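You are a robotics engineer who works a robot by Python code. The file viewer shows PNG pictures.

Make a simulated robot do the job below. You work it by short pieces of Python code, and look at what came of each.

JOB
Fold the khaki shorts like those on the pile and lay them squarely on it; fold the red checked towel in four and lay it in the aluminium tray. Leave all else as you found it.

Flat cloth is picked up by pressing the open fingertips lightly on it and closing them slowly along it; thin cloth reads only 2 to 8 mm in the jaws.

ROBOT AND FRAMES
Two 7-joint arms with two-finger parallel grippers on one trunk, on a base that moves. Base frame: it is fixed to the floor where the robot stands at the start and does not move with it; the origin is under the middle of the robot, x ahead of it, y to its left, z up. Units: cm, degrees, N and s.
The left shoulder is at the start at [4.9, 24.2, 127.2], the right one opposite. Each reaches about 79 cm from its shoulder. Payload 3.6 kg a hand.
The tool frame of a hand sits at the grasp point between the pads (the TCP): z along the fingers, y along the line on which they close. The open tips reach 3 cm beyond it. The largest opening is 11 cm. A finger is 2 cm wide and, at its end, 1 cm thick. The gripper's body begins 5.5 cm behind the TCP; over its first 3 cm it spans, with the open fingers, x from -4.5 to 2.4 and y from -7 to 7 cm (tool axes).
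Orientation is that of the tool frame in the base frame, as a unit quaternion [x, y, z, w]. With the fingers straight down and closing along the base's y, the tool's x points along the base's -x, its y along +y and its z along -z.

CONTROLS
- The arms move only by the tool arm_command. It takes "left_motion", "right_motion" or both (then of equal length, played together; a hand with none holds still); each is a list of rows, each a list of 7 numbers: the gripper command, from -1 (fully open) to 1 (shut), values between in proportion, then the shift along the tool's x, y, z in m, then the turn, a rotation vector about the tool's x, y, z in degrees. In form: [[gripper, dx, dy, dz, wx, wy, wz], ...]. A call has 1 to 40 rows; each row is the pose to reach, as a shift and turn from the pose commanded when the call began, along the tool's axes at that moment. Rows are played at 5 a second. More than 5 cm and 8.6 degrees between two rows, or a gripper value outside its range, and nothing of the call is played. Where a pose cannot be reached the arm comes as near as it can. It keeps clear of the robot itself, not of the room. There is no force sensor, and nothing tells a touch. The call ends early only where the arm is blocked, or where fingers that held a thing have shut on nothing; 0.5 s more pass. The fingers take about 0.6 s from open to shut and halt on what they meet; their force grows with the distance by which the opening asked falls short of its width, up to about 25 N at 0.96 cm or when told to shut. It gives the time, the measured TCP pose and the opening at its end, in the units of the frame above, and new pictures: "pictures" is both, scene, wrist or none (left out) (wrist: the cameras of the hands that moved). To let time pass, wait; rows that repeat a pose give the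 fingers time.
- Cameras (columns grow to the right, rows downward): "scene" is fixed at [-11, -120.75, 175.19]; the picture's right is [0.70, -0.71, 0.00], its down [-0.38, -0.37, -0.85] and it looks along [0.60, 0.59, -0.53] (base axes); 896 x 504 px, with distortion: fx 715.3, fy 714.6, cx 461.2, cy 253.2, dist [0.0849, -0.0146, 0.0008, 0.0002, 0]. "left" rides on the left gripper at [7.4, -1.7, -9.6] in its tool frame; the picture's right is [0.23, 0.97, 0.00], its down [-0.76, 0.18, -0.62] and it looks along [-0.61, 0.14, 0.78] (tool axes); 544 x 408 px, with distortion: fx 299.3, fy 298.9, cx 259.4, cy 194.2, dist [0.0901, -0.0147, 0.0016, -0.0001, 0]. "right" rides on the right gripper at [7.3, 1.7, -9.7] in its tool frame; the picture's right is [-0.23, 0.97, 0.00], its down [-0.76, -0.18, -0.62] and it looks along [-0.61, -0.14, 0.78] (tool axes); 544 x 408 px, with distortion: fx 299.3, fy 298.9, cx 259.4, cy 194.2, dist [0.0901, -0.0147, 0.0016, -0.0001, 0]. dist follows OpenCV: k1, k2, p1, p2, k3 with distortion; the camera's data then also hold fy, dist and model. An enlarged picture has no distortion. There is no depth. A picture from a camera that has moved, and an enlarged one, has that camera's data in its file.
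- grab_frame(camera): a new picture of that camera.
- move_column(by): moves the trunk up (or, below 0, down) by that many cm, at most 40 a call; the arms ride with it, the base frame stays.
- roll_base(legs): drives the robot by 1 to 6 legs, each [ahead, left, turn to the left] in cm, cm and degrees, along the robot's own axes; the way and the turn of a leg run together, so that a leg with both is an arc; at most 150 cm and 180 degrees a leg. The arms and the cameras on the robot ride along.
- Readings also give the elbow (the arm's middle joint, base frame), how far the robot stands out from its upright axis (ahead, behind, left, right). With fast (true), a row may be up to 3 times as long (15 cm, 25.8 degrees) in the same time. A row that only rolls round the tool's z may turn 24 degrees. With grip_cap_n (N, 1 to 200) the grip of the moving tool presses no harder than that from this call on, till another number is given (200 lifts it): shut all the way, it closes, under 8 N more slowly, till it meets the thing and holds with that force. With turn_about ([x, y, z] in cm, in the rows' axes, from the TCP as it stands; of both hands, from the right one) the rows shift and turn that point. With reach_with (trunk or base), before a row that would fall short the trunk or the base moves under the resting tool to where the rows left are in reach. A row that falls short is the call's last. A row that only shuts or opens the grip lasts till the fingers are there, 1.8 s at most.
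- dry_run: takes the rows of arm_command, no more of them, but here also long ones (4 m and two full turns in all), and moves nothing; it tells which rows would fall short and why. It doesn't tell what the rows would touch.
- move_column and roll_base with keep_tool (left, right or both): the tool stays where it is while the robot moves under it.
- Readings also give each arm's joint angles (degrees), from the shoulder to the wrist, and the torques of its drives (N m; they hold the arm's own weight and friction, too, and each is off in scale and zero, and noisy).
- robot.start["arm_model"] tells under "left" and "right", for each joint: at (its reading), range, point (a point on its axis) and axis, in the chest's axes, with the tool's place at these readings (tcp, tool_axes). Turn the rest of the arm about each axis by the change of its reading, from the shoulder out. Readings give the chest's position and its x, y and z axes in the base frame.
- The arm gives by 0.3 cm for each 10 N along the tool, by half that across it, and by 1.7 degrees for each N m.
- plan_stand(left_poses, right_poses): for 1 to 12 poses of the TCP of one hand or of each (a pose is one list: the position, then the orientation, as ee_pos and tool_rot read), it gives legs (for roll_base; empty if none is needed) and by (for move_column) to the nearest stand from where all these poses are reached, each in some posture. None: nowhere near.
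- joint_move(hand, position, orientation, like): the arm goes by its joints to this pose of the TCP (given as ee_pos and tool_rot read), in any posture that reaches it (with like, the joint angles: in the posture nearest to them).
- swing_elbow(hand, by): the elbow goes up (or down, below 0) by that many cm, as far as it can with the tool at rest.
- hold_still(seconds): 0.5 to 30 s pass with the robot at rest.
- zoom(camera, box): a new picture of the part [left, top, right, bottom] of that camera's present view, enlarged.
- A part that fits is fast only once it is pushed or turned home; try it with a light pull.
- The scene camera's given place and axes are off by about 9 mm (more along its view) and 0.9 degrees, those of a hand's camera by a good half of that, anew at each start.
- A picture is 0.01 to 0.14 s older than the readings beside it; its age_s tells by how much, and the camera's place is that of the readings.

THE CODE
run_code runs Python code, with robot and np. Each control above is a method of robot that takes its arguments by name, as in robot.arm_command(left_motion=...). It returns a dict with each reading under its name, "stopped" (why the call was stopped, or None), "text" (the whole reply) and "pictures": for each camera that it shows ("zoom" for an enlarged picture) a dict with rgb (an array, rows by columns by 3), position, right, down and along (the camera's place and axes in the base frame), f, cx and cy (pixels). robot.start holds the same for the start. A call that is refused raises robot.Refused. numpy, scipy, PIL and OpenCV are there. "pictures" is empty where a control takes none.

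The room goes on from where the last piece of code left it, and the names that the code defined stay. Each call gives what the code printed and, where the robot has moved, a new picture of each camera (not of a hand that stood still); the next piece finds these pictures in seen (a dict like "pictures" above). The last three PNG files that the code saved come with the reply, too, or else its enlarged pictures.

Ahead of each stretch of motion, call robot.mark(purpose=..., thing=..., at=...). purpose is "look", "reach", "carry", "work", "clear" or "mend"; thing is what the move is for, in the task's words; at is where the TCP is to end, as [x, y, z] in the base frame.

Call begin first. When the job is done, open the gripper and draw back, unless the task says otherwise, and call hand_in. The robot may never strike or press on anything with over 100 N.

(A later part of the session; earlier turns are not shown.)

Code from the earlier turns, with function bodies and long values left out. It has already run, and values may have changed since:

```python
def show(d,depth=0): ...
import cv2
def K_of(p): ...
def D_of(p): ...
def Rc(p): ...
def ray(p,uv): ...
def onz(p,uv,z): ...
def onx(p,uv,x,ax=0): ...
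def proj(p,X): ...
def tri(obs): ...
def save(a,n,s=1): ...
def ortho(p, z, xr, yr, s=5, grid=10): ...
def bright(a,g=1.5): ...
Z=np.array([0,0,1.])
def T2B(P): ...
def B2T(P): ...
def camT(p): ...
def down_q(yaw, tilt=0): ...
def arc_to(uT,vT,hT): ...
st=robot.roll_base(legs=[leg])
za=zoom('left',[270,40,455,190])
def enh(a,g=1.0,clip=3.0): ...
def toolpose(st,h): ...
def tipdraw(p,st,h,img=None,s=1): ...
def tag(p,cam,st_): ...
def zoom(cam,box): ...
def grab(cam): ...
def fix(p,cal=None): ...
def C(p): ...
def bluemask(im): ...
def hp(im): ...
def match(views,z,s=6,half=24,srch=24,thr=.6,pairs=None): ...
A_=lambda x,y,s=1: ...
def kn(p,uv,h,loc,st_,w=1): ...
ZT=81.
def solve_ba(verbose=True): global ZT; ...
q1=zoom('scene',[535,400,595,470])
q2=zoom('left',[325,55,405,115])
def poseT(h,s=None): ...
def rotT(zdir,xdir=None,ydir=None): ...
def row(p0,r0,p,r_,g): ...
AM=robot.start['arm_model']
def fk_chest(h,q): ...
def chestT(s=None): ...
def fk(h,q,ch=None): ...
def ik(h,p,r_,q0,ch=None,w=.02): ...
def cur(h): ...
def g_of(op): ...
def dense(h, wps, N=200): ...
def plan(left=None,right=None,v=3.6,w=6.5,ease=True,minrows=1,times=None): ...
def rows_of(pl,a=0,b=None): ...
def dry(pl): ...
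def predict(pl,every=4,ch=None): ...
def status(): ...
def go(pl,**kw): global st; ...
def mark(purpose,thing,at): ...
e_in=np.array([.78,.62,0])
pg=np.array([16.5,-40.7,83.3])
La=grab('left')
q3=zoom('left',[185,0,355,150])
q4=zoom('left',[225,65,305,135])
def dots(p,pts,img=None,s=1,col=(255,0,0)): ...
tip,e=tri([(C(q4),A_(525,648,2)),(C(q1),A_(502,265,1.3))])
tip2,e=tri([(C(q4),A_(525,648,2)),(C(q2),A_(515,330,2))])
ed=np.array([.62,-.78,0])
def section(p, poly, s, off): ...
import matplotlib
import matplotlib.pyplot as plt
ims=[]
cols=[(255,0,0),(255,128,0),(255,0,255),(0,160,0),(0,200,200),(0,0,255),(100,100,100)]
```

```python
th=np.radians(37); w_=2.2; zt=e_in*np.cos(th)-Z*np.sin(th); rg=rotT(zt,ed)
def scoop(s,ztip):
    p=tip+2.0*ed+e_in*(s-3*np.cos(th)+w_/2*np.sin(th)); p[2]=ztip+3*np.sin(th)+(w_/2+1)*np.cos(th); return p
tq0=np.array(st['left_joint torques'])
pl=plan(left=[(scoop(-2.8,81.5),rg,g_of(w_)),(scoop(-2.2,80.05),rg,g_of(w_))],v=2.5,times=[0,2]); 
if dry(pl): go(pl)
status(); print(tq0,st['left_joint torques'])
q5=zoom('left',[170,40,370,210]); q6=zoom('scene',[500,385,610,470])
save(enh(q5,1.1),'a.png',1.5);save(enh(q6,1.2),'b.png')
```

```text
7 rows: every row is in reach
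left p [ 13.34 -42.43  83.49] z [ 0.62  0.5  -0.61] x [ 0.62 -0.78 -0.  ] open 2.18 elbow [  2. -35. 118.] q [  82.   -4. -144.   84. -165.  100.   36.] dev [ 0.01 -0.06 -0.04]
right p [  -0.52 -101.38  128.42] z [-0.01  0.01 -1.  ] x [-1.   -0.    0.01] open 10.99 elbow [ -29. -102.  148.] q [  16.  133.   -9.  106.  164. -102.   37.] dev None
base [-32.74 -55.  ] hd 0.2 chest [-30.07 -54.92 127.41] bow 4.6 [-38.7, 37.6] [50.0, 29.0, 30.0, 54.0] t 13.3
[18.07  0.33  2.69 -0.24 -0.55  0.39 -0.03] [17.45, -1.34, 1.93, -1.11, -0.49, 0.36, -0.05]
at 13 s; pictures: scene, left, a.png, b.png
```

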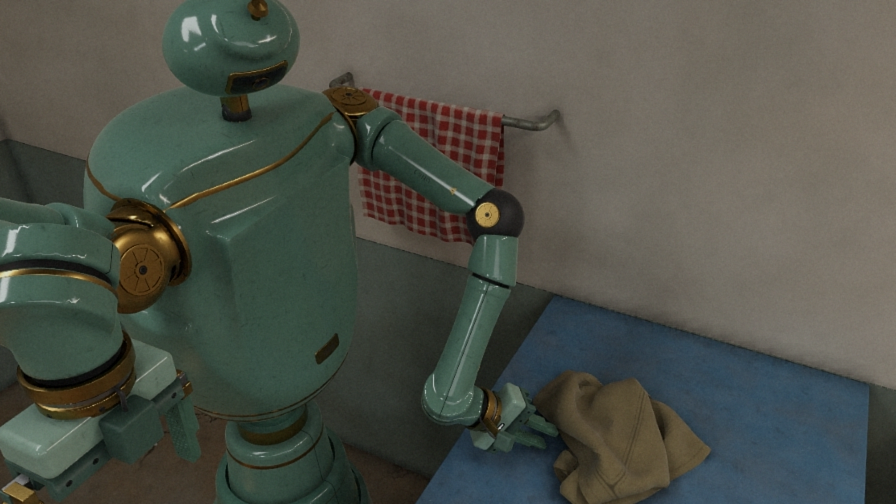

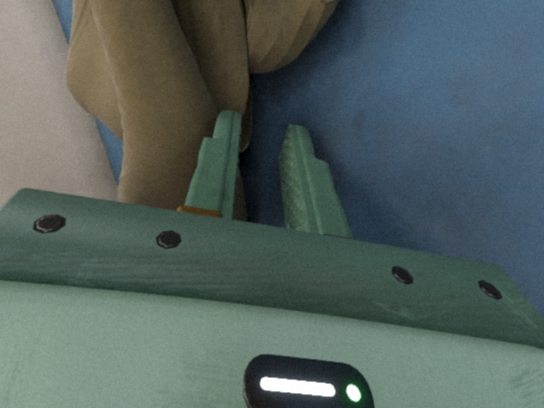

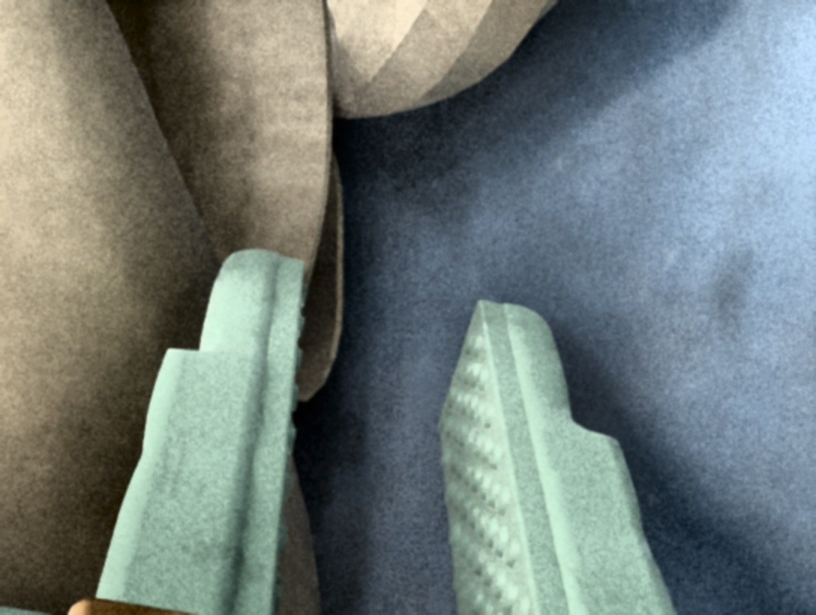

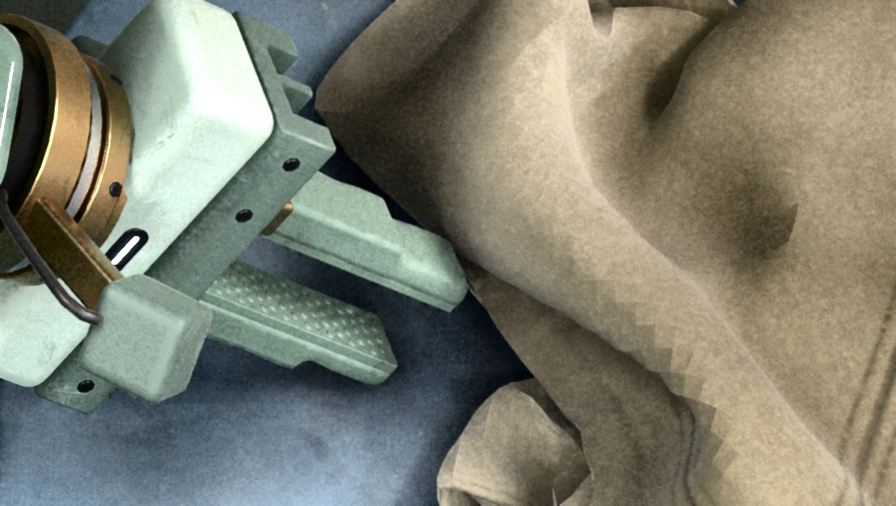

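```python
Lb=grab('left'); q7=zoom('left',[290,0,544,200])
def sweep(pa,pb,ur,vr,zs_,s=12):
    for z in zs_:
        A=ortho(C(pa),z,ur,vr,s,0);B=ortho(C(pb),z,ur,vr,s,0); m=cv2.erode((bluemask(A)&bluemask(B)).astype(np.uint8),np.ones((25,25)))>0
        a_=hp(A)[m];b_=hp(B)[m]; print('%.1f %.3f %d'%(z,np.corrcoef(a_,b_)[0,1],m.sum()),end=' | ')
    print()
sweep(La,q7,(0,18),(-52,-25),np.arange(79.2,81.1,.2))
sweep(q3,q7,(5,18),(-47,-30),np.arange(79.2,81.1,.2))
sweep(za,q7,(0,18),(-52,-25),np.arange(79.2,81.1,.2))
print(tri([(C(q4),A_(525,648,2)),(C(q5),A_(305,402,1.5))]))
print(tri([(C(q5),A_(480,300,1.5)),(C(q6),(398,362))]), poseT('left')[0]+poseT('left')[1].apply([1,1.09,3]),poseT('left')[0]+poseT('left')[1].apply([1,-1.09,3]))
save(dots(q5,[poseT('left')[0]+poseT('left')[1].apply([a,b,3]) for a in(1,-1) for b in(1.09,-1.09)],enh(q5),1.5),'a.png')
```

```text
79.2 0.766 4559 | 79.4 0.739 4317 | 79.6 0.701 4044 | 79.8 0.638 3814 | 80.0 0.618 3597 | 80.2 0.595 3417 | 80.4 0.598 3248 | 80.6 0.588 3062 | 80.8 0.571 2890 | 81.0 0.561 2721 | 
79.2 0.355 1059 | 79.4 0.107 978 | 79.6 0.931 815 | 79.8 0.837 695 | 80.0 0.793 605 | 80.2 0.799 574 | 80.4 0.803 507 | 80.6 0.749 462 | 80.8 0.704 423 | 81.0 0.676 391 | 
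79.2 0.348 3922 | 79.4 0.363 3765 | 79.6 0.374 3600 | 79.8 0.435 3495 | 80.0 0.473 3323 | 80.2 0.495 3184 | 80.4 0.524 3064 | 80.6 0.547 2919 | 80.8 0.542 2781 | 81.0 0.525 2647 | 
(array([ 15.28, -37.76,  80.79]), [0.04661279462162299, 0.04661279462162716])
(array([ 14.99, -42.51,  81.15]), [0.04605846259185089, 0.04605846259185308]) [ 15.31 -42.14  80.81] [ 16.34 -41.32  82.54]
at 13 s; pictures: a.png
```

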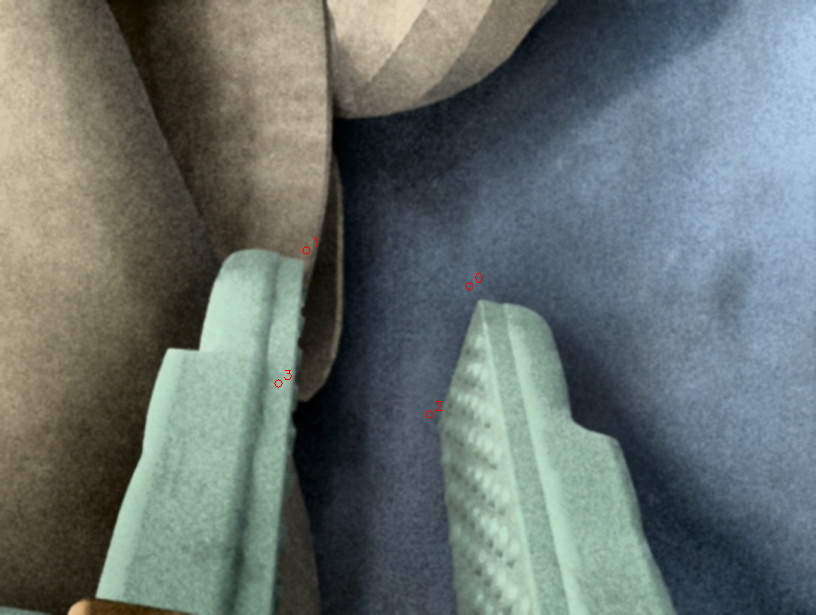

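```python
tq0=np.array(st['left_joint torques'])
go(plan(left=[(scoop(-0.9,79.5),rg,g_of(w_))],v=.6))
status(); print(tq0,st['left_joint torques'], np.degrees((rg.inv()*poseT('left')[1]).as_rotvec()))
q5b=zoom('left',[170,40,370,210]); q6=zoom('scene',[500,385,610,470])
print(tri([(C(q1),A_(502,265,1.3)),(C(q5),A_(305,402,1.5))]))
save(enh(q5b,1.1),'a.png',1.5);save(enh(q6,1.2),'b.png')
```

```text
left p [ 13.86 -42.08  83.39] z [ 0.62  0.49 -0.61] x [ 0.62 -0.78  0.  ] open 2.16 elbow [  2. -34. 118.] q [  82.   -3. -144.   83. -165.   98.   35.] dev [-0.47 -0.51  0.41]
right p [  -0.72 -101.45  128.43] z [-0.    0.01 -1.  ] x [-1. -0.  0.] open 10.99 elbow [ -29. -102.  148.] q [  16.  133.   -9.  106.  164. -102.   37.] dev None
base [-32.75 -55.01] hd 0.2 chest [-30.29 -54.99 127.46] bow 4.5 [-38.7, 37.6] [51.0, 29.0, 30.0, 55.0] t 14.5
[17.45 -1.34  1.93 -1.11 -0.49  0.36 -0.05] [17.83, 3.76, -0.08, -4.96, -0.55, 0.06, -0.06] [-0.57  0.2   0.03]
(array([ 15.1 , -38.07,  81.12]), [0.10242059736718363, 0.10242059736716895])
at 15 s; pictures: scene, left, a.png, b.png
```

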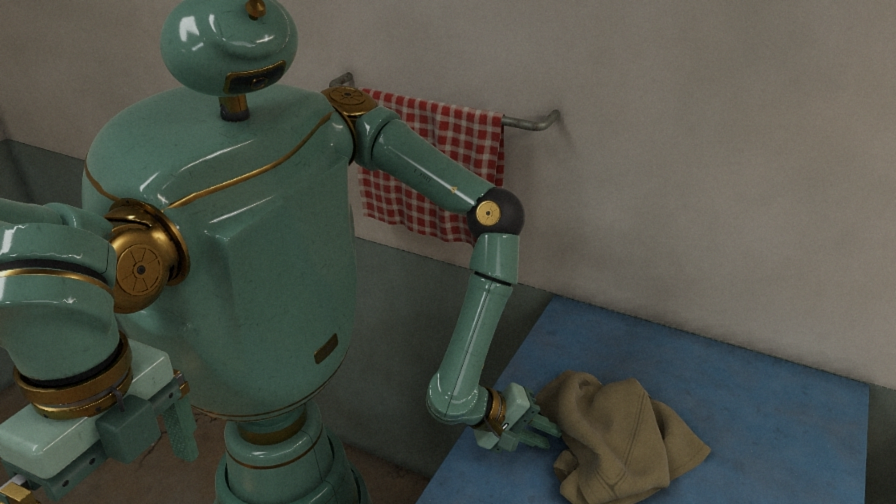

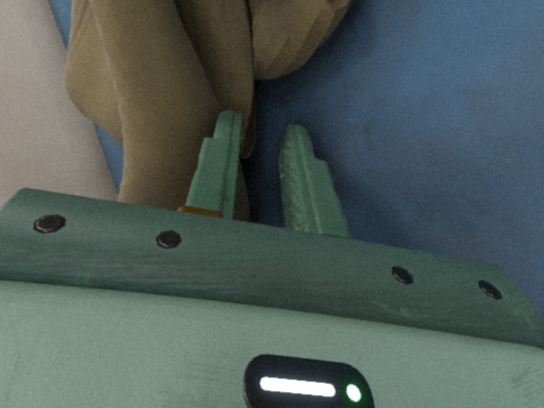

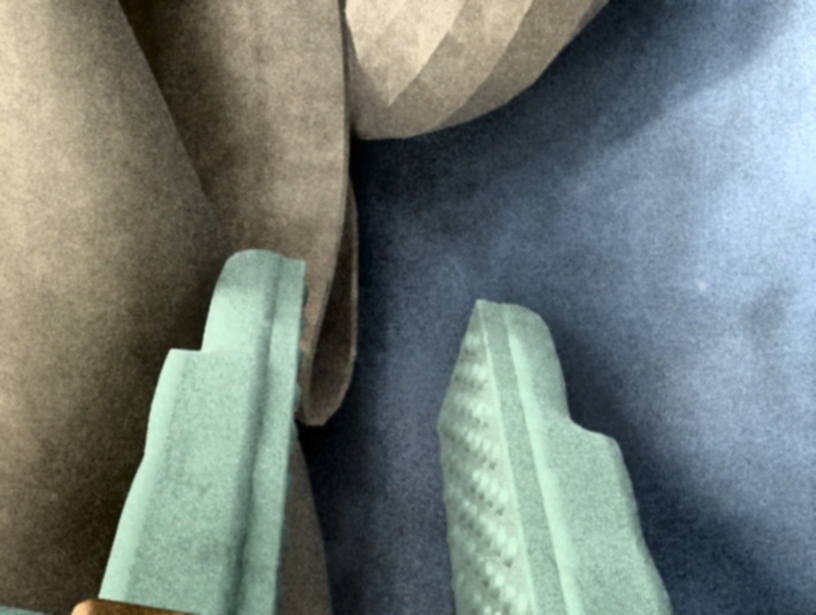

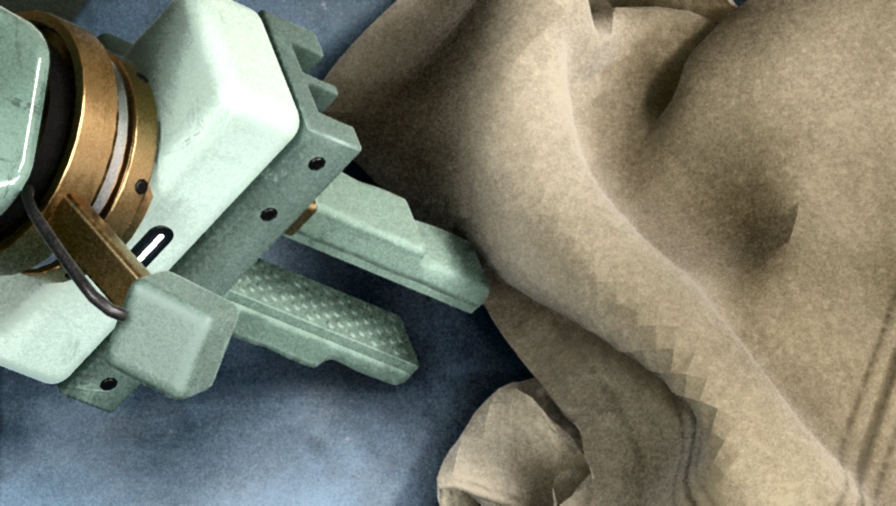

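```python
go(plan(left=[(scoop(-1.0,80.05),rg),(scoop(1.3,80.08),rg)],v=.6,ease=False))
status()
q5b=zoom('left',[170,40,370,210]); q6=zoom('scene',[500,385,610,470])
save(enh(q5b,1.1),'a.png',1.5);save(enh(q6,1.2),'b.png')
```

```text
left p [ 16.14 -40.26  83.54] z [ 0.62  0.5  -0.61] x [ 0.62 -0.78 -0.  ] open 2.18 elbow [  2. -33. 119.] q [  83.   -1. -144.   81. -165.   95.   34.] dev [ 0.08 -0.05 -0.02]
right p [  -0.49 -101.36  128.41] z [-0.01  0.01 -1.  ] x [-1.   -0.    0.01] open 10.99 elbow [ -29. -102.  148.] q [  16.  133.   -9.  106.  164. -102.   37.] dev None
base [-32.74 -55.  ] hd 0.2 chest [-30.06 -54.9  127.43] bow 4.6 [-38.7, 37.6] [53.0, 29.0, 30.0, 54.0] t 15.9
at 16 s; pictures: scene, left, a.png, b.png
```

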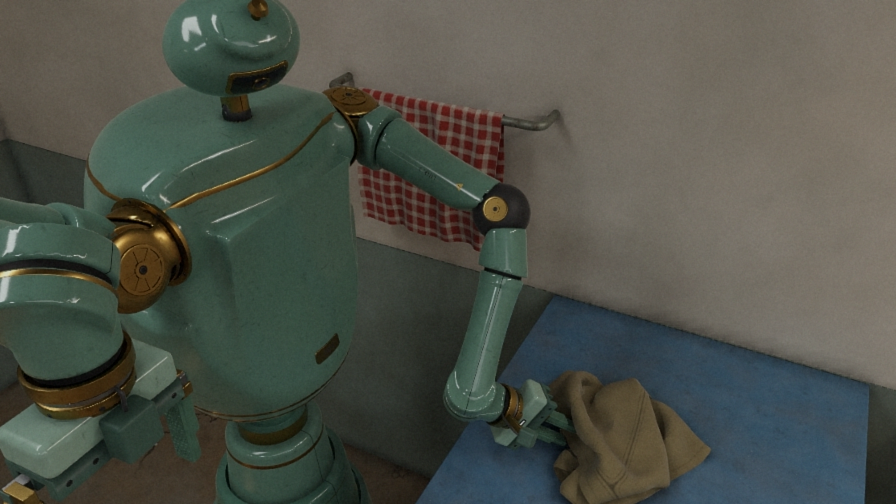

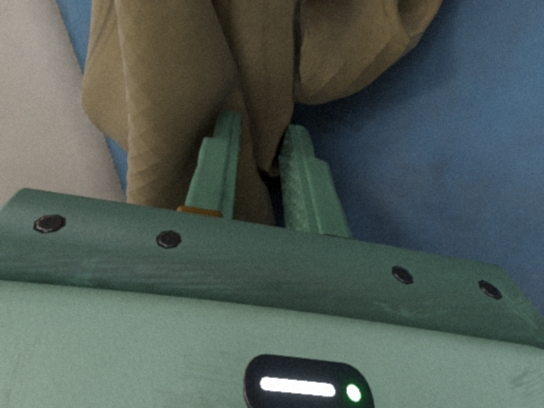

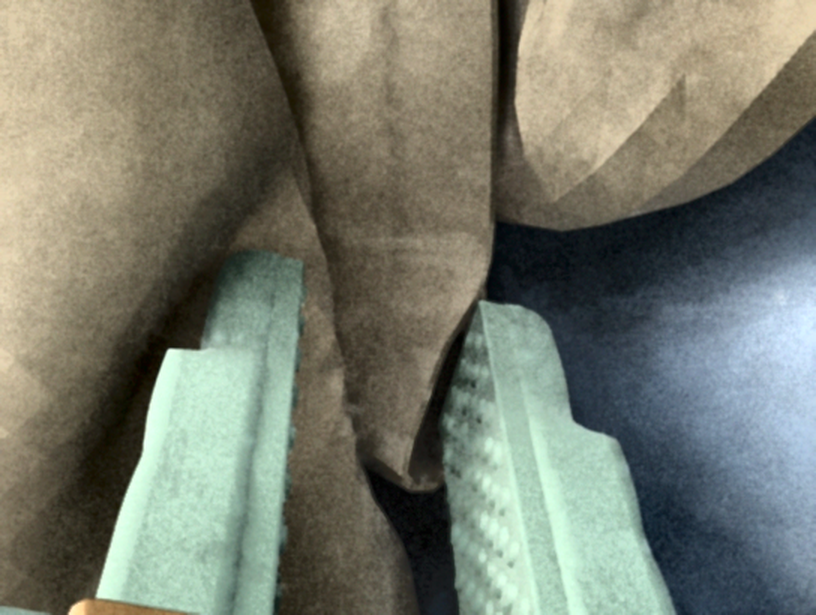

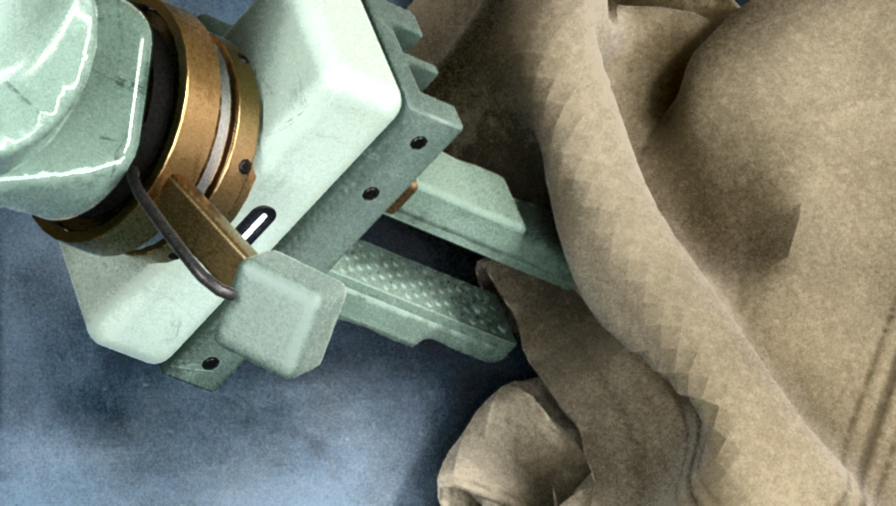

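```python
q8=zoom('left',[235,110,325,190]); q9=zoom('scene',[545,415,590,455])
save(enh(q8,1.1),'a.png',1.8);save(enh(q9,1.2),'b.png')
p_,r_=poseT('left')
X,e=tri([(C(q5b),A_(415,485,1.5)),(C(q6),(480,260))]); print(X,e,r_.inv().apply(X-p_))
```

```text
[ 15.9  -38.39  81.68] [0.10213437877082716, 0.10213437877082755] [-1.61  0.89  1.91]
at 16 s; pictures: a.png, b.png
```

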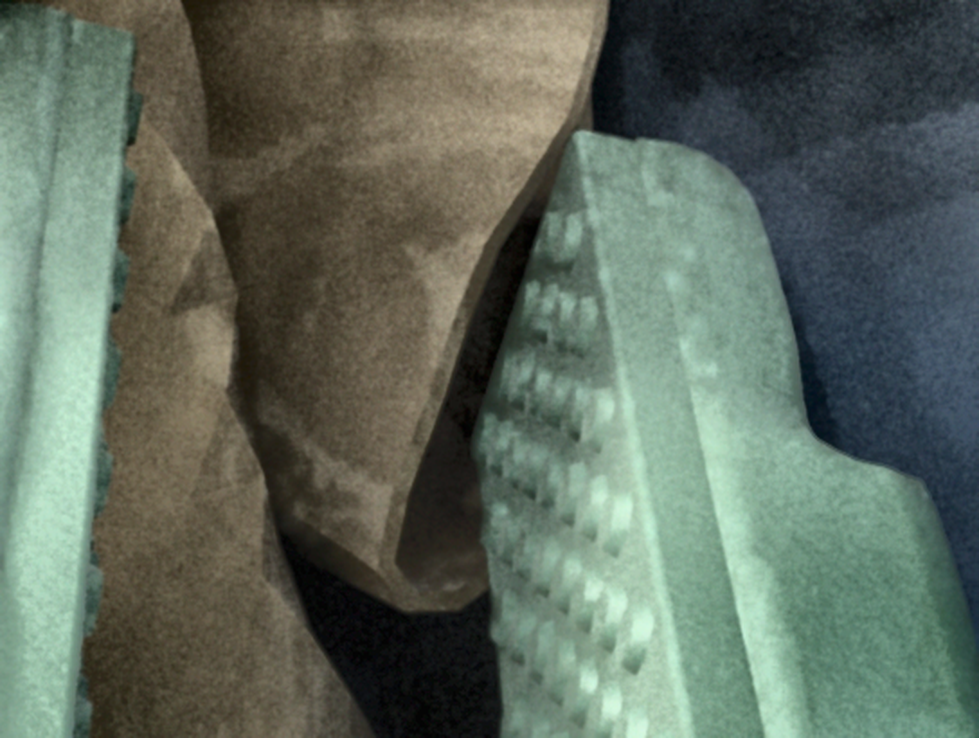

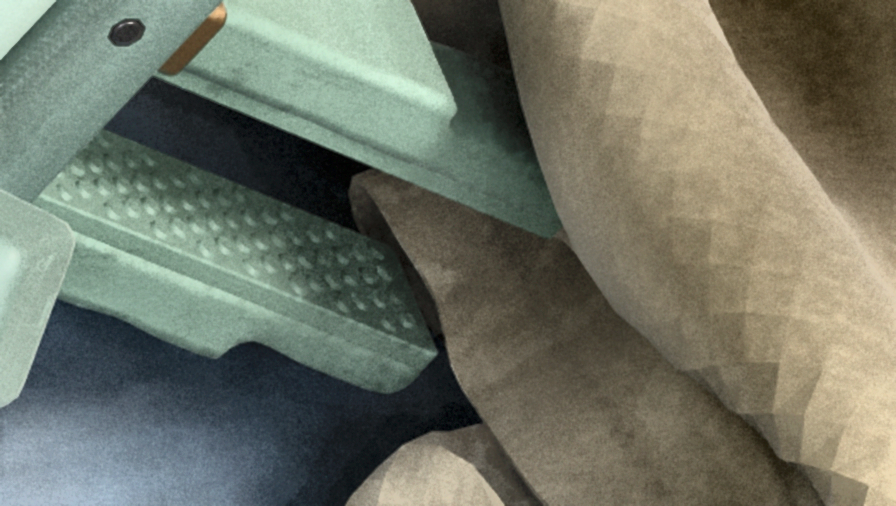

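```python
def scoop2(thd,w,s,ztip,off=1.6):
    t=np.radians(thd); p=tip+off*ed+e_in*(s-3*np.cos(t)+w/2*np.sin(t)); p[2]=ztip+3*np.sin(t)+(w/2+1)*np.cos(t)
    return p,rotT(e_in*np.cos(t)-Z*np.sin(t),ed),g_of(w)
wps=[scoop2(48,2.6,1.0,80.15,1.9),scoop2(60,3.2,.6,80.15,1.8),scoop2(72,3.8,.3,80.15,1.7),scoop2(85,4.3,0.2,80.08)]
pl=plan(left=wps,v=1,w=5)
if dry(pl): go(pl)
status()
q5b=zoom('left',[150,20,390,220]); q6=zoom('scene',[500,385,610,470])
save(enh(q5b,1.1),'a.png',1.5);save(enh(q6,1.2),'b.png')
```

```text
12 rows: every row is in reach
left p [ 17.8  -38.48  83.71] z [ 0.07  0.05 -1.  ] x [ 0.63 -0.78  0.  ] open 4.32 elbow [  1. -22. 119.] q [  82.   21. -118.   73. -117.   65.  -10.] dev [ 0.03 -0.14  0.37]
right p [  -0.61 -101.4   128.4 ] z [-0.01  0.01 -1.  ] x [-1.   -0.    0.01] open 10.99 elbow [ -29. -102.  148.] q [  16.  133.   -9.  106.  164. -102.   37.] dev None
base [-32.75 -55.  ] hd 0.2 chest [-30.19 -54.93 127.43] bow 4.6 [-38.7, 37.6] [59.0, 29.0, 41.0, 54.0] t 18.8
at 19 s; pictures: scene, left, a.png, b.png
```

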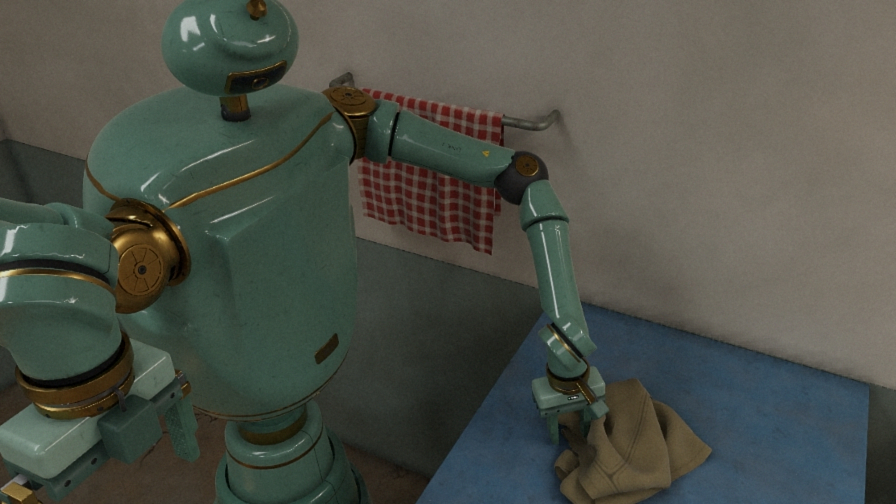

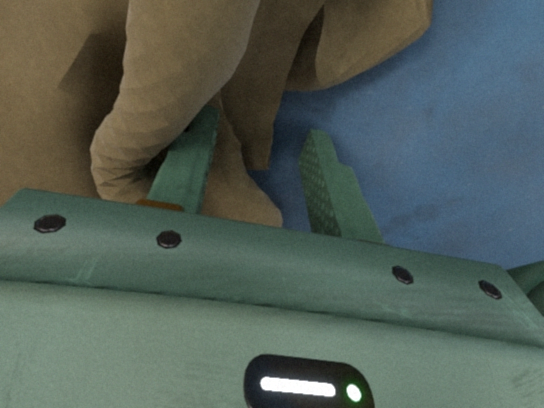

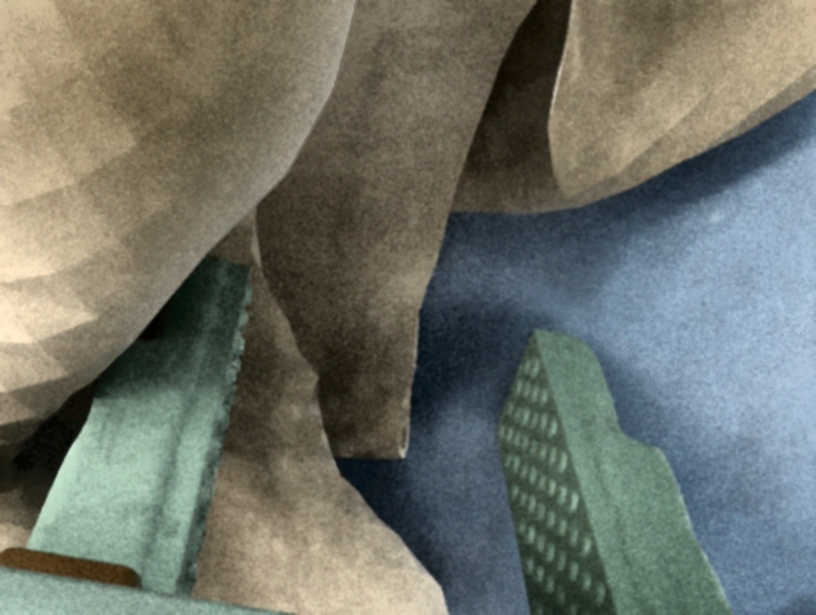

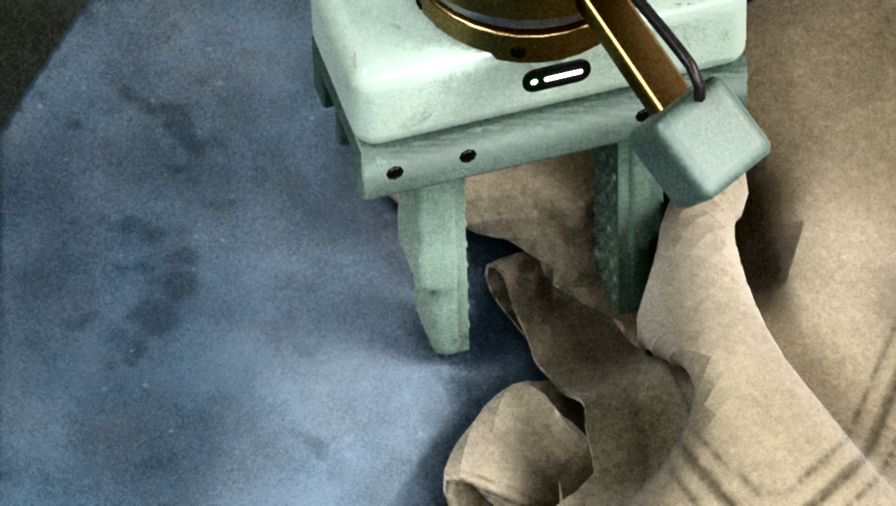

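```python
p_,r_=poseT('left')
for a_,b_ in[((403,457),(487,268)),((335,457),(523,252)),((420,310),(535,362)),((320,375),(555,285)),((257,240),(615,318))]:
    X,e=tri([(C(q5b),A_(*a_,1.5)),(C(q6),b_)]); print(X,np.round(e,2),r_.inv().apply(X-p_))
```

```text
[ 15.78 -37.2   80.24] [0.05 0.05] [-2.26  1.09  3.38]
[ 16.55 -36.29  80.41] [0.05 0.05] [-2.49 -0.09  3.31]
[ 17.74 -38.83  79.12] [0.21 0.21] [0.22 0.69 4.54]
[ 17.89 -37.11  80.42] [0.1 0.1] [-1.02 -0.62  3.36]
[ 20.18 -38.15  81.17] [0.25 0.25] [ 1.23 -1.81  2.72]
at 19 s; pictures: none, as the robot has not moved
```

```python
p_,r_=cur('left')
pl=plan(left=[(p_+[0,0,.12]-0.2*ed,r_,g_of(3)),(p_+[0,0,.05]-0.3*ed,r_,g_of(1.5)),(p_+[0,0,-.1]-0.3*ed,r_,1)],times=[3,3,4],ease=False)
go(pl); status()
mark('work','khaki shorts, lift to unfold',[15,-42,148])
go(plan(left=[(p_+[-1,-1,9],r_,1)],v=2.5)); status()
q5b=zoom('left',[150,20,390,220]); q6=zoom('scene',[490,340,660,490])
save(enh(q5b,1.1),'a.png',1.5);save(enh(q6,1.2),'b.png')
```

```text
left p [ 17.75 -38.21  83.55] z [ 0.08  0.05 -1.  ] x [ 0.62 -0.78  0.01] open 0.24 elbow [  1. -21. 119.] q [  82.   22. -118.   73. -117.   64.  -10.] dev [ 0.17 -0.11  0.31]
right p [  -0.56 -101.37  128.4 ] z [-0.01  0.01 -1.  ] x [-1.   -0.    0.01] open 10.99 elbow [ -29. -102.  148.] q [  16.  133.   -9.  106.  164. -102.   37.] dev None
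base [-32.74 -55.  ] hd 0.2 chest [-30.13 -54.91 127.42] bow 4.6 [-38.7, 37.6] [58.0, 29.0, 41.0, 54.0] t 26.5
left p [ 16.8  -39.38  92.32] z [ 0.07  0.05 -1.  ] x [ 0.62 -0.78  0.01] open 0.22 elbow [  1. -20. 126.] q [  94.   25. -119.   88. -115.   72.   -7.] dev [ 0.03 -0.05 -0.02]
right p [  -0.51 -101.36  128.41] z [-0.01  0.01 -1.  ] x [-1.   -0.    0.01] open 10.99 elbow [ -29. -102.  149.] q [  16.  133.   -9.  106.  164. -102.   37.] dev None
base [-32.74 -55.  ] hd 0.2 chest [-30.09 -54.91 127.46] bow 4.6 [-38.7, 37.6] [58.0, 29.0, 43.0, 54.0] t 28.1
at 28 s; pictures: scene, left, a.png, b.png
```

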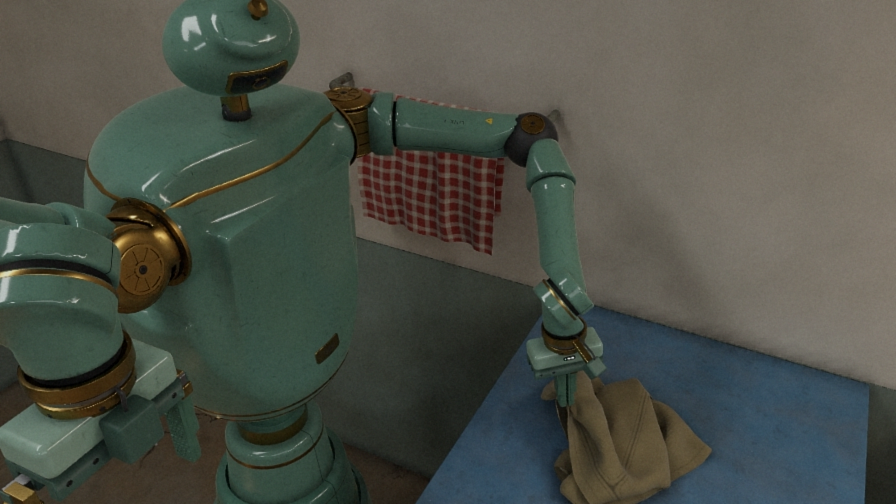

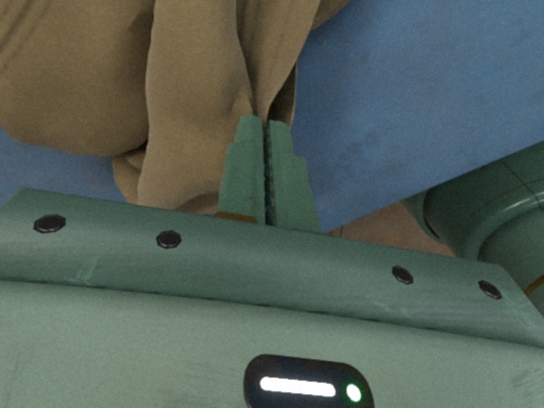

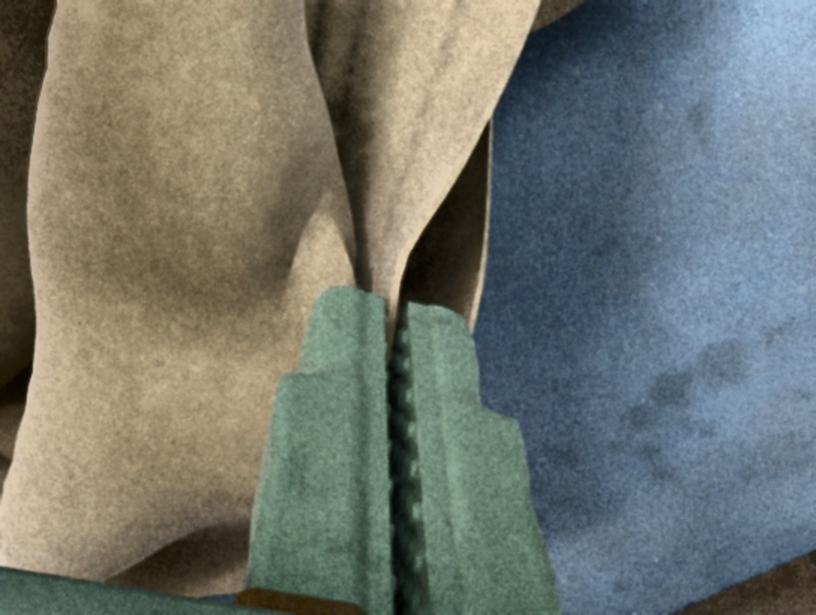

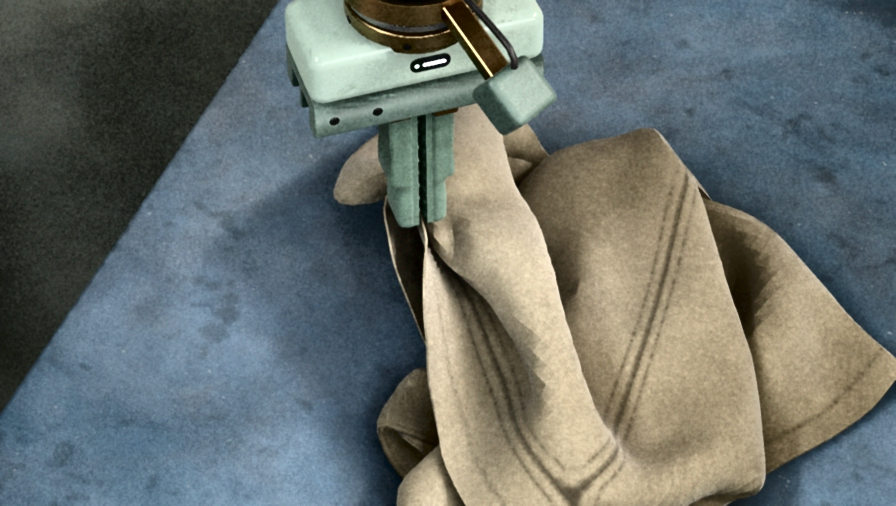

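```python
rl1=rotT([.45,0,-.9],[0,-1,0]); rl2=rotT([.8,-.15,-.55],[0,-1,-.3])
rr1=rotT([.8,.35,-.45],[-.2,0,-1])
pl=plan(left=[([18,-42,118],rl1),([18,-44,143],rl2)],right=[([0,-92,122],rotT([.45,.2,-.9],[-1,0,0])),([2,-76,112],rr1)],v=2.8)
dry(pl); predict(pl)
```

```text
21 rows: right hand would fall short: row 13, 14, 15, 16, 17, 18, 19, 20, 21 (row 13: joint 4 at its end (1 is at the shoulder); short by 0.3 cm and 1.0 degrees; the last pose is in reach with the trunk moved by 15.0 cm; with reach_with the robot looks for a place from which the rows are in reach)
left 0 [  95.   25. -119.   89. -115.   73.   -7.] elbow [  1. -20. 126.] err 0.0 0.0
left 4 [ 109.   28. -119.  100. -118.   76.  -15.] elbow [  0. -18. 133.] err 0.0 0.0
left 8 [ 122.   30. -117.  107. -116.   78.  -29.] elbow [ -2. -17. 139.] err 0.0 0.0
left 12 [ 133.   32. -113.  109. -116.   80.  -39.] elbow [ -6. -17. 144.] err 0.0 0.0
left 16 [ 143.   33. -109.  108. -116.   79.  -48.] elbow [ -9. -16. 147.] err 0.0 0.0
left 20 [ 148.   33. -106.  104. -115.   77.  -56.] elbow [-11. -16. 149.] err 0.0 0.0
right 0 [  17.  133.   -9.  107.  163. -100.   37.] elbow [ -30. -102.  148.] err 0.0 0.0
right 4 [ 27. 127. -14. 117. 154. -88.  40.] elbow [ -33. -104.  145.] err 0.0 0.0
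right 8 [ 38. 123. -22. 130. 141. -71.  44.] elbow [ -35. -106.  142.] err 0.0 0.0
right 12 [ 45. 119. -33. 144. 115. -51.  51.] elbow [ -35. -107.  139.] err 0.2 0.4
right 16 [ 39. 104. -37. 144.  87. -39.  52.] elbow [ -29. -110.  134.] err 4.1 8.1
right 20 [ 20.  85. -37. 144.  29. -34.  74.] elbow [ -25. -110.  124.] err 5.7 9.1
at 28 s; pictures: scene
```

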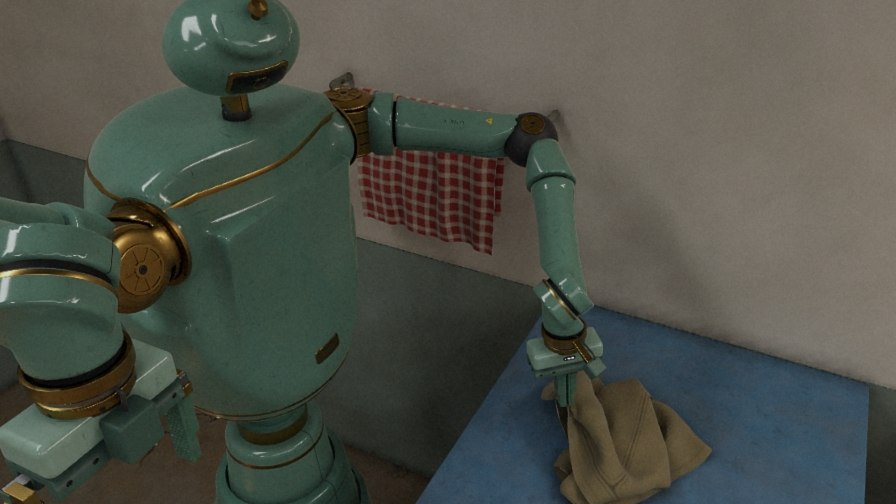

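```python
rl1=rotT([.4,-.1,-.9],[0,-1,0]); rl2=rotT([.65,-.25,-.7],[0,-1,-.3])
pl=plan(left=[([19,-45,118],rl1),([19,-48,145],rl2)],v=2.8)
if dry(pl): go(pl)
status()
```

```text
22 rows: every row is in reach
left p [ 18.97 -47.94 145.  ] z [ 0.66 -0.26 -0.71] x [-0.33 -0.94  0.04] open 0.22 elbow [ -8. -20. 149.] q [ 143.   25.  -99.   85. -101.   84.  -70.] dev [-0.03  0.06 -0.  ]
right p [  -0.49 -101.37  128.39] z [-0.01  0.01 -1.  ] x [-1.   -0.    0.01] open 10.99 elbow [ -29. -102.  148.] q [  16.  133.   -9.  106.  164. -102.   37.] dev None
base [-32.74 -55.  ] hd 0.2 chest [-30.06 -54.91 127.41] bow 4.7 [-38.7, 37.6] [55.0, 29.0, 42.0, 54.0] t 33.0
at 33 s; pictures: scene, left
```

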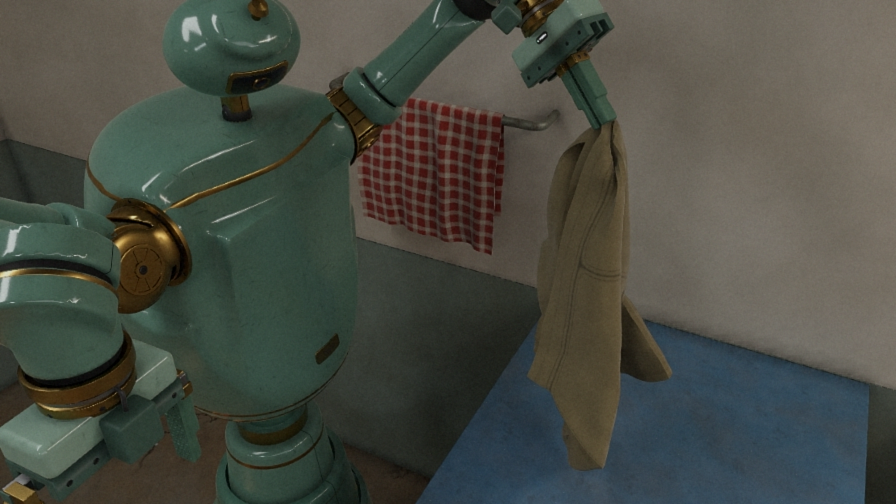

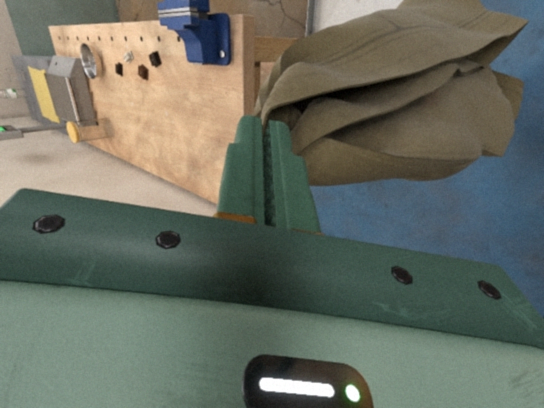

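```python
h1=zoom('scene',[500,100,700,300]); h2=zoom('scene',[500,280,700,480]); h3=zoom('left',[250,0,544,200])
save(np.vstack([enh(h1,1.2)[:,180:720],enh(h2,1.2)[:,180:720]]),'a.png',1.2); save(enh(h3,1.1),'b.png',2)
```

```text
at 38 s; pictures: a.png, b.png
```

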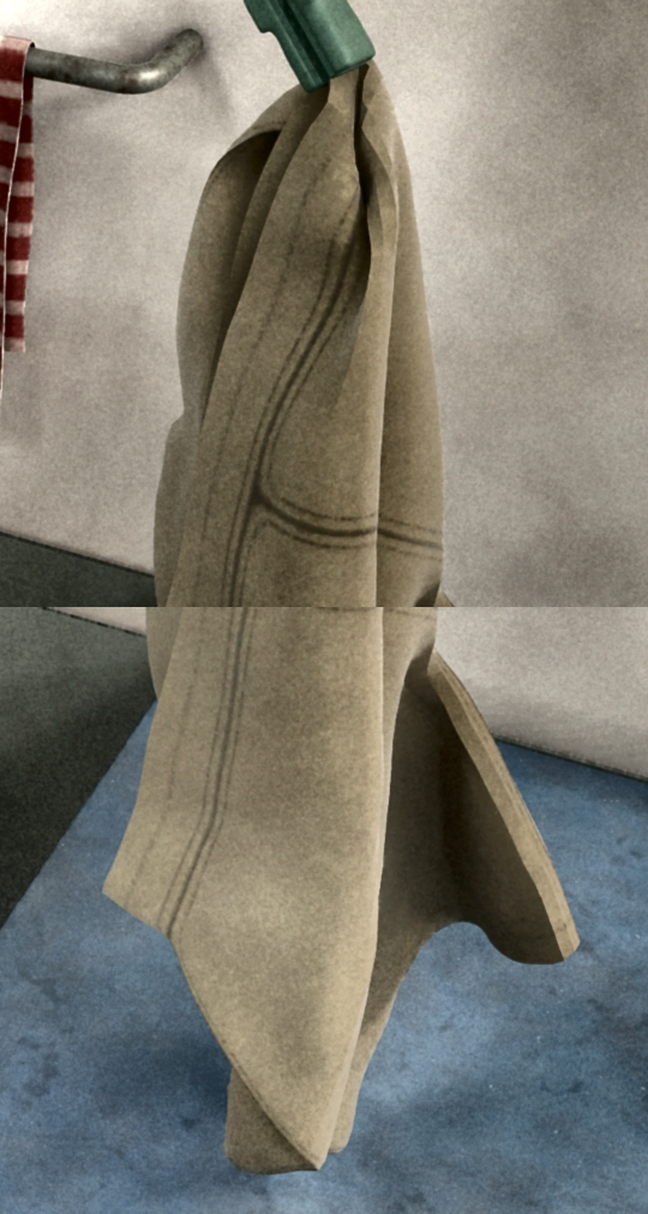

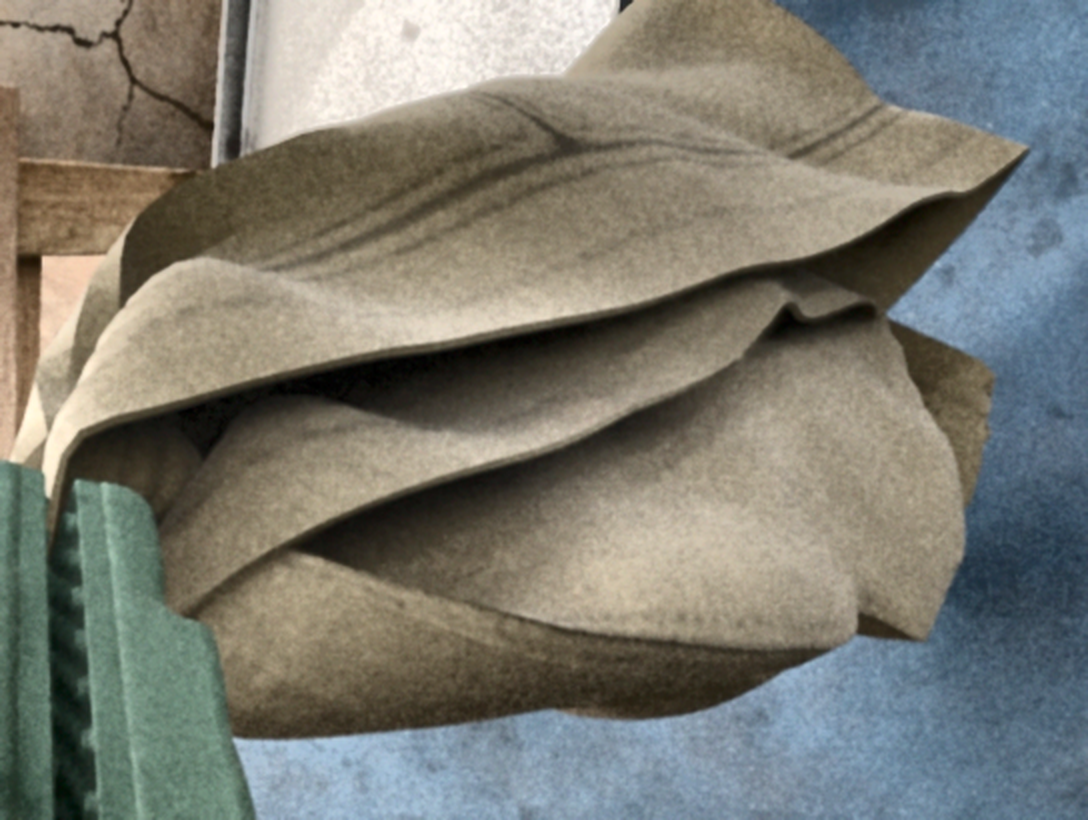

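```python
h2b=zoom('scene',[500,320,620,420]); h3b=zoom('left',[424,0,544,90])
hs=lambda x,y:((x+.5)/1.2-.5+180,(y+.5)/1.2-.5-506) if y>607 else((x+.5)/1.2-.5+180,(y+.5)/1.2-.5)
Bc,e=tri([(C(h2),hs(104,891)),(C(h3),A_(1028,149,2))]); print('B',Bc,e)
Bs,e=tri([(C(h2),hs(170,935)),(C(h3),A_(890,108,2))]); print('seam',Bs,e)
Tj,e=tri([(C(h1),hs(260,497)),(C(h3),A_(570,145,2))]); print('T',Tj,e)
Be,e=tri([(C(h2),hs(137,820)),(C(h3),A_(965,193,2))]); print('edge',Be,e)
save(dots(h2b,[Bc,Bs,Be],enh(h2b,1.2)),'a.png'); save(dots(h3b,[Bc,Bs,Be],enh(h3b),1.5),'b.png')
```

```text
B [ 15.55 -54.82 108.  ] [0.04360515184680075, 0.043605151846805246]
seam [ 19.14 -56.   107.88] [0.028928667292531133, 0.028928667292530248]
T [ 20.99 -54.07 127.08] [0.10015757313451923, 0.10015757313450488]
edge [ 16.34 -53.58 111.49] [0.04864274438620167, 0.048642744386211335]
at 41 s; pictures: a.png, b.png
```

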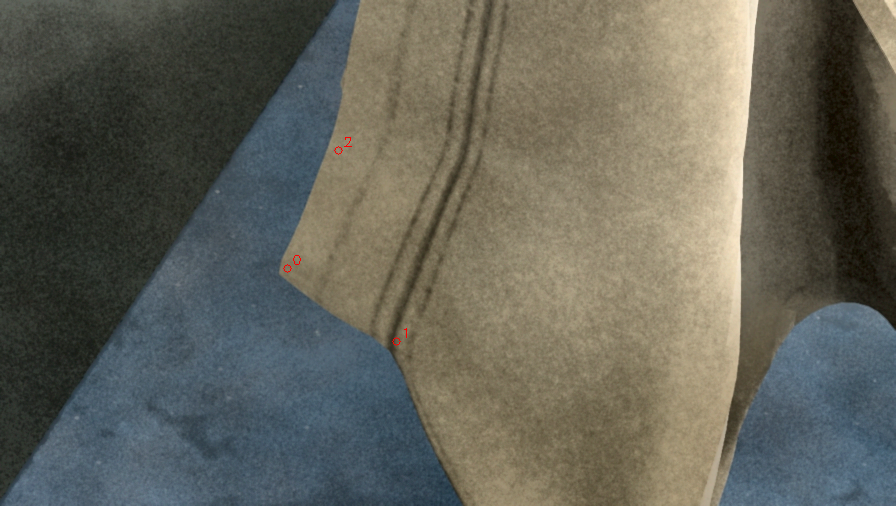

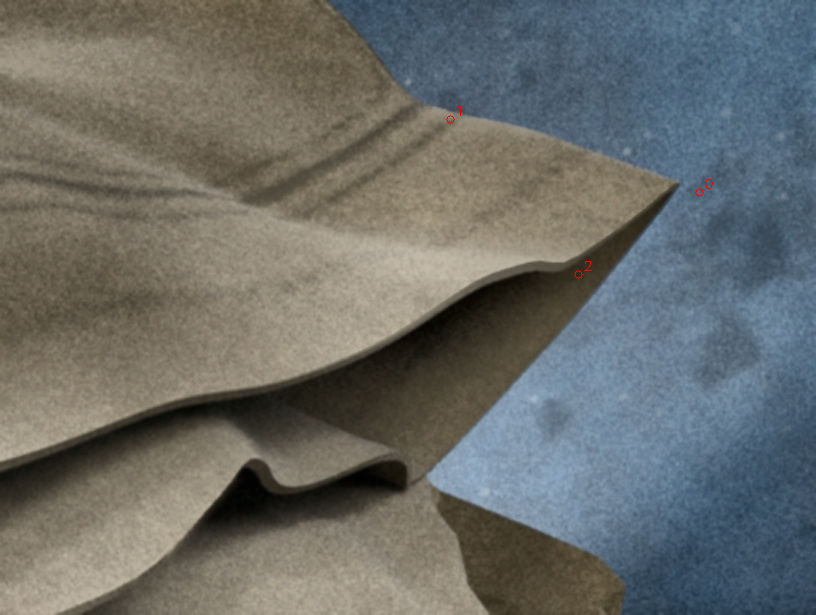

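```python
zr=np.array([1,-.05,-.25]);zr/=np.linalg.norm(zr); rgr=rotT(zr,[-.2,-.3,-1])
pB=np.array([16.2,-53.6,110.3])
pl=plan(right=[([10,-82,114],rotT([.55,.1,-.8],[-1,-.1,-.5]),g_of(9)),([8,-63,111],rotT([.9,.05,-.4],[-.4,-.25,-1]),g_of(7.5)),(pB-zr*9,rgr,g_of(7))])
dry(pl); predict(pl,2)
```

```text
18 rows: right hand would fall short: row 11, 12, 13, 14, 15, 16, 17, 18 (row 11: joint 4 at its end (1 is at the shoulder); short by 1.6 cm and 3.0 degrees; the last pose is in reach with the trunk moved by -10.0 cm; with reach_with the robot looks for a place from which the rows are in reach)
right 0 [ 15. 132.  -8. 107. 161. -98.  37.] elbow [ -29. -103.  148.] err 0.0 0.0
right 2 [ 10. 127.  -3. 115. 147. -82.  41.] elbow [ -27. -104.  146.] err 0.0 0.0
right 4 [  0. 124.   4. 123. 128. -64.  48.] elbow [ -24. -105.  145.] err 0.0 0.0
right 6 [-11. 126.  11. 130. 103. -48.  65.] elbow [ -20. -104.  145.] err 0.0 0.0
right 8 [-26. 127.  23. 138.  73. -51.  97.] elbow [ -16. -103.  143.] err 0.0 0.0
right 10 [-43. 139.  37. 144.  55. -71. 130.] elbow [ -8. -98. 142.] err 0.4 0.5
right 12 [ -66.  147.   56.  144.   58. -105.  144.] elbow [ -2. -94. 135.] err 0.9 1.5
right 14 [ -66.  147.   57.  144.   50. -101.  138.] elbow [ -2. -94. 135.] err 5.5 11.4
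right 16 [-66. 147.  62. 144.  48. -99. 132.] elbow [ -2. -94. 135.] err 9.6 19.5
right 17 [-66. 147.  62. 144.  47. -98. 131.] elbow [ -2. -94. 135.] err 10.4 21.1
at 44 s; pictures: scene
```

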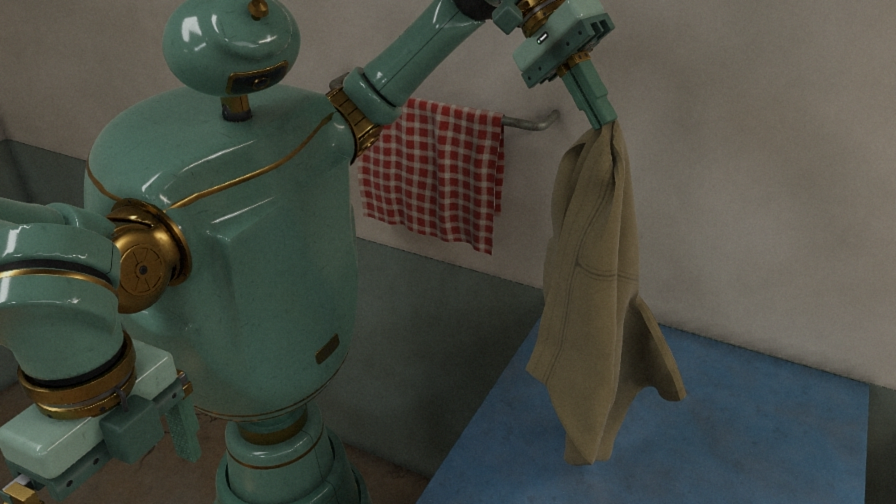

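```python
def margin(h,q):
    lo,hi=np.array(AM[h]['range']).T; return np.minimum(q-lo,hi-q).min()
def track(h,pl,q=None,ch=None):
    q=np.array(st[h+'_joint angles']) if q is None else q; Q=[];E=0
    for p,r_ in zip(pl[h][0],pl[h][1]):
        q,e,ea=ik(h,p,r_,q,ch,w=.01); Q.append(q); E=max(E,e+ea*.3)
    return np.array(Q),E
for du,dz in((0,0),(6,-5),(10,-5)):
  for yaw in(0,20):
    zr=np.array([np.cos(np.radians(yaw)),np.sin(np.radians(yaw)),-.36]);zr/=np.linalg.norm(zr); rgr=rotT(zr,[-.2,-.3,-1])
    pb=pB+[du,0,dz]
    pl=plan(right=[([12+du*.5,-76,106+dz],rotT([.45,.25,-.85],[-1,-.3,-.5]),g_of(9)),(pb-zr*8,rgr,g_of(7)),(pb,rgr)])
    Q,E=track('right',pl); print(du,dz,yaw,'err %.1f'%E,'margin %.0f'%min(margin('right',q) for q in Q),Q[-1].round(),fk('right',Q[-1])[2][3].round(), np.abs(np.diff(Q,axis=0)).max().round())
```

```text
0 0 0 err 15.0 margin 0 [-66. 147.  59. 131.  41. -80. 121.] [ -2. -94. 135.] 17.0
0 0 20 err 10.1 margin 0 [-66. 147.  56. 129.  25. -64. 119.] [ -2. -94. 135.] 14.0
6 -5 0 err 18.1 margin 0 [-66. 147.  53. 122.  32. -65. 119.] [ -2. -94. 135.] 17.0
6 -5 20 err 13.8 margin 0 [-66. 147.  50. 119.  16. -50. 119.] [ -2. -94. 135.] 14.0
10 -5 0 err 19.1 margin 0 [-66. 147.  53. 117.  31. -59. 116.] [ -2. -94. 135.] 17.0
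10 -5 20 err 14.9 margin 0 [-66. 147.  50. 114.  14. -44. 116.] [ -2. -94. 135.] 15.0
at 44 s; pictures: none, as the robot has not moved
```

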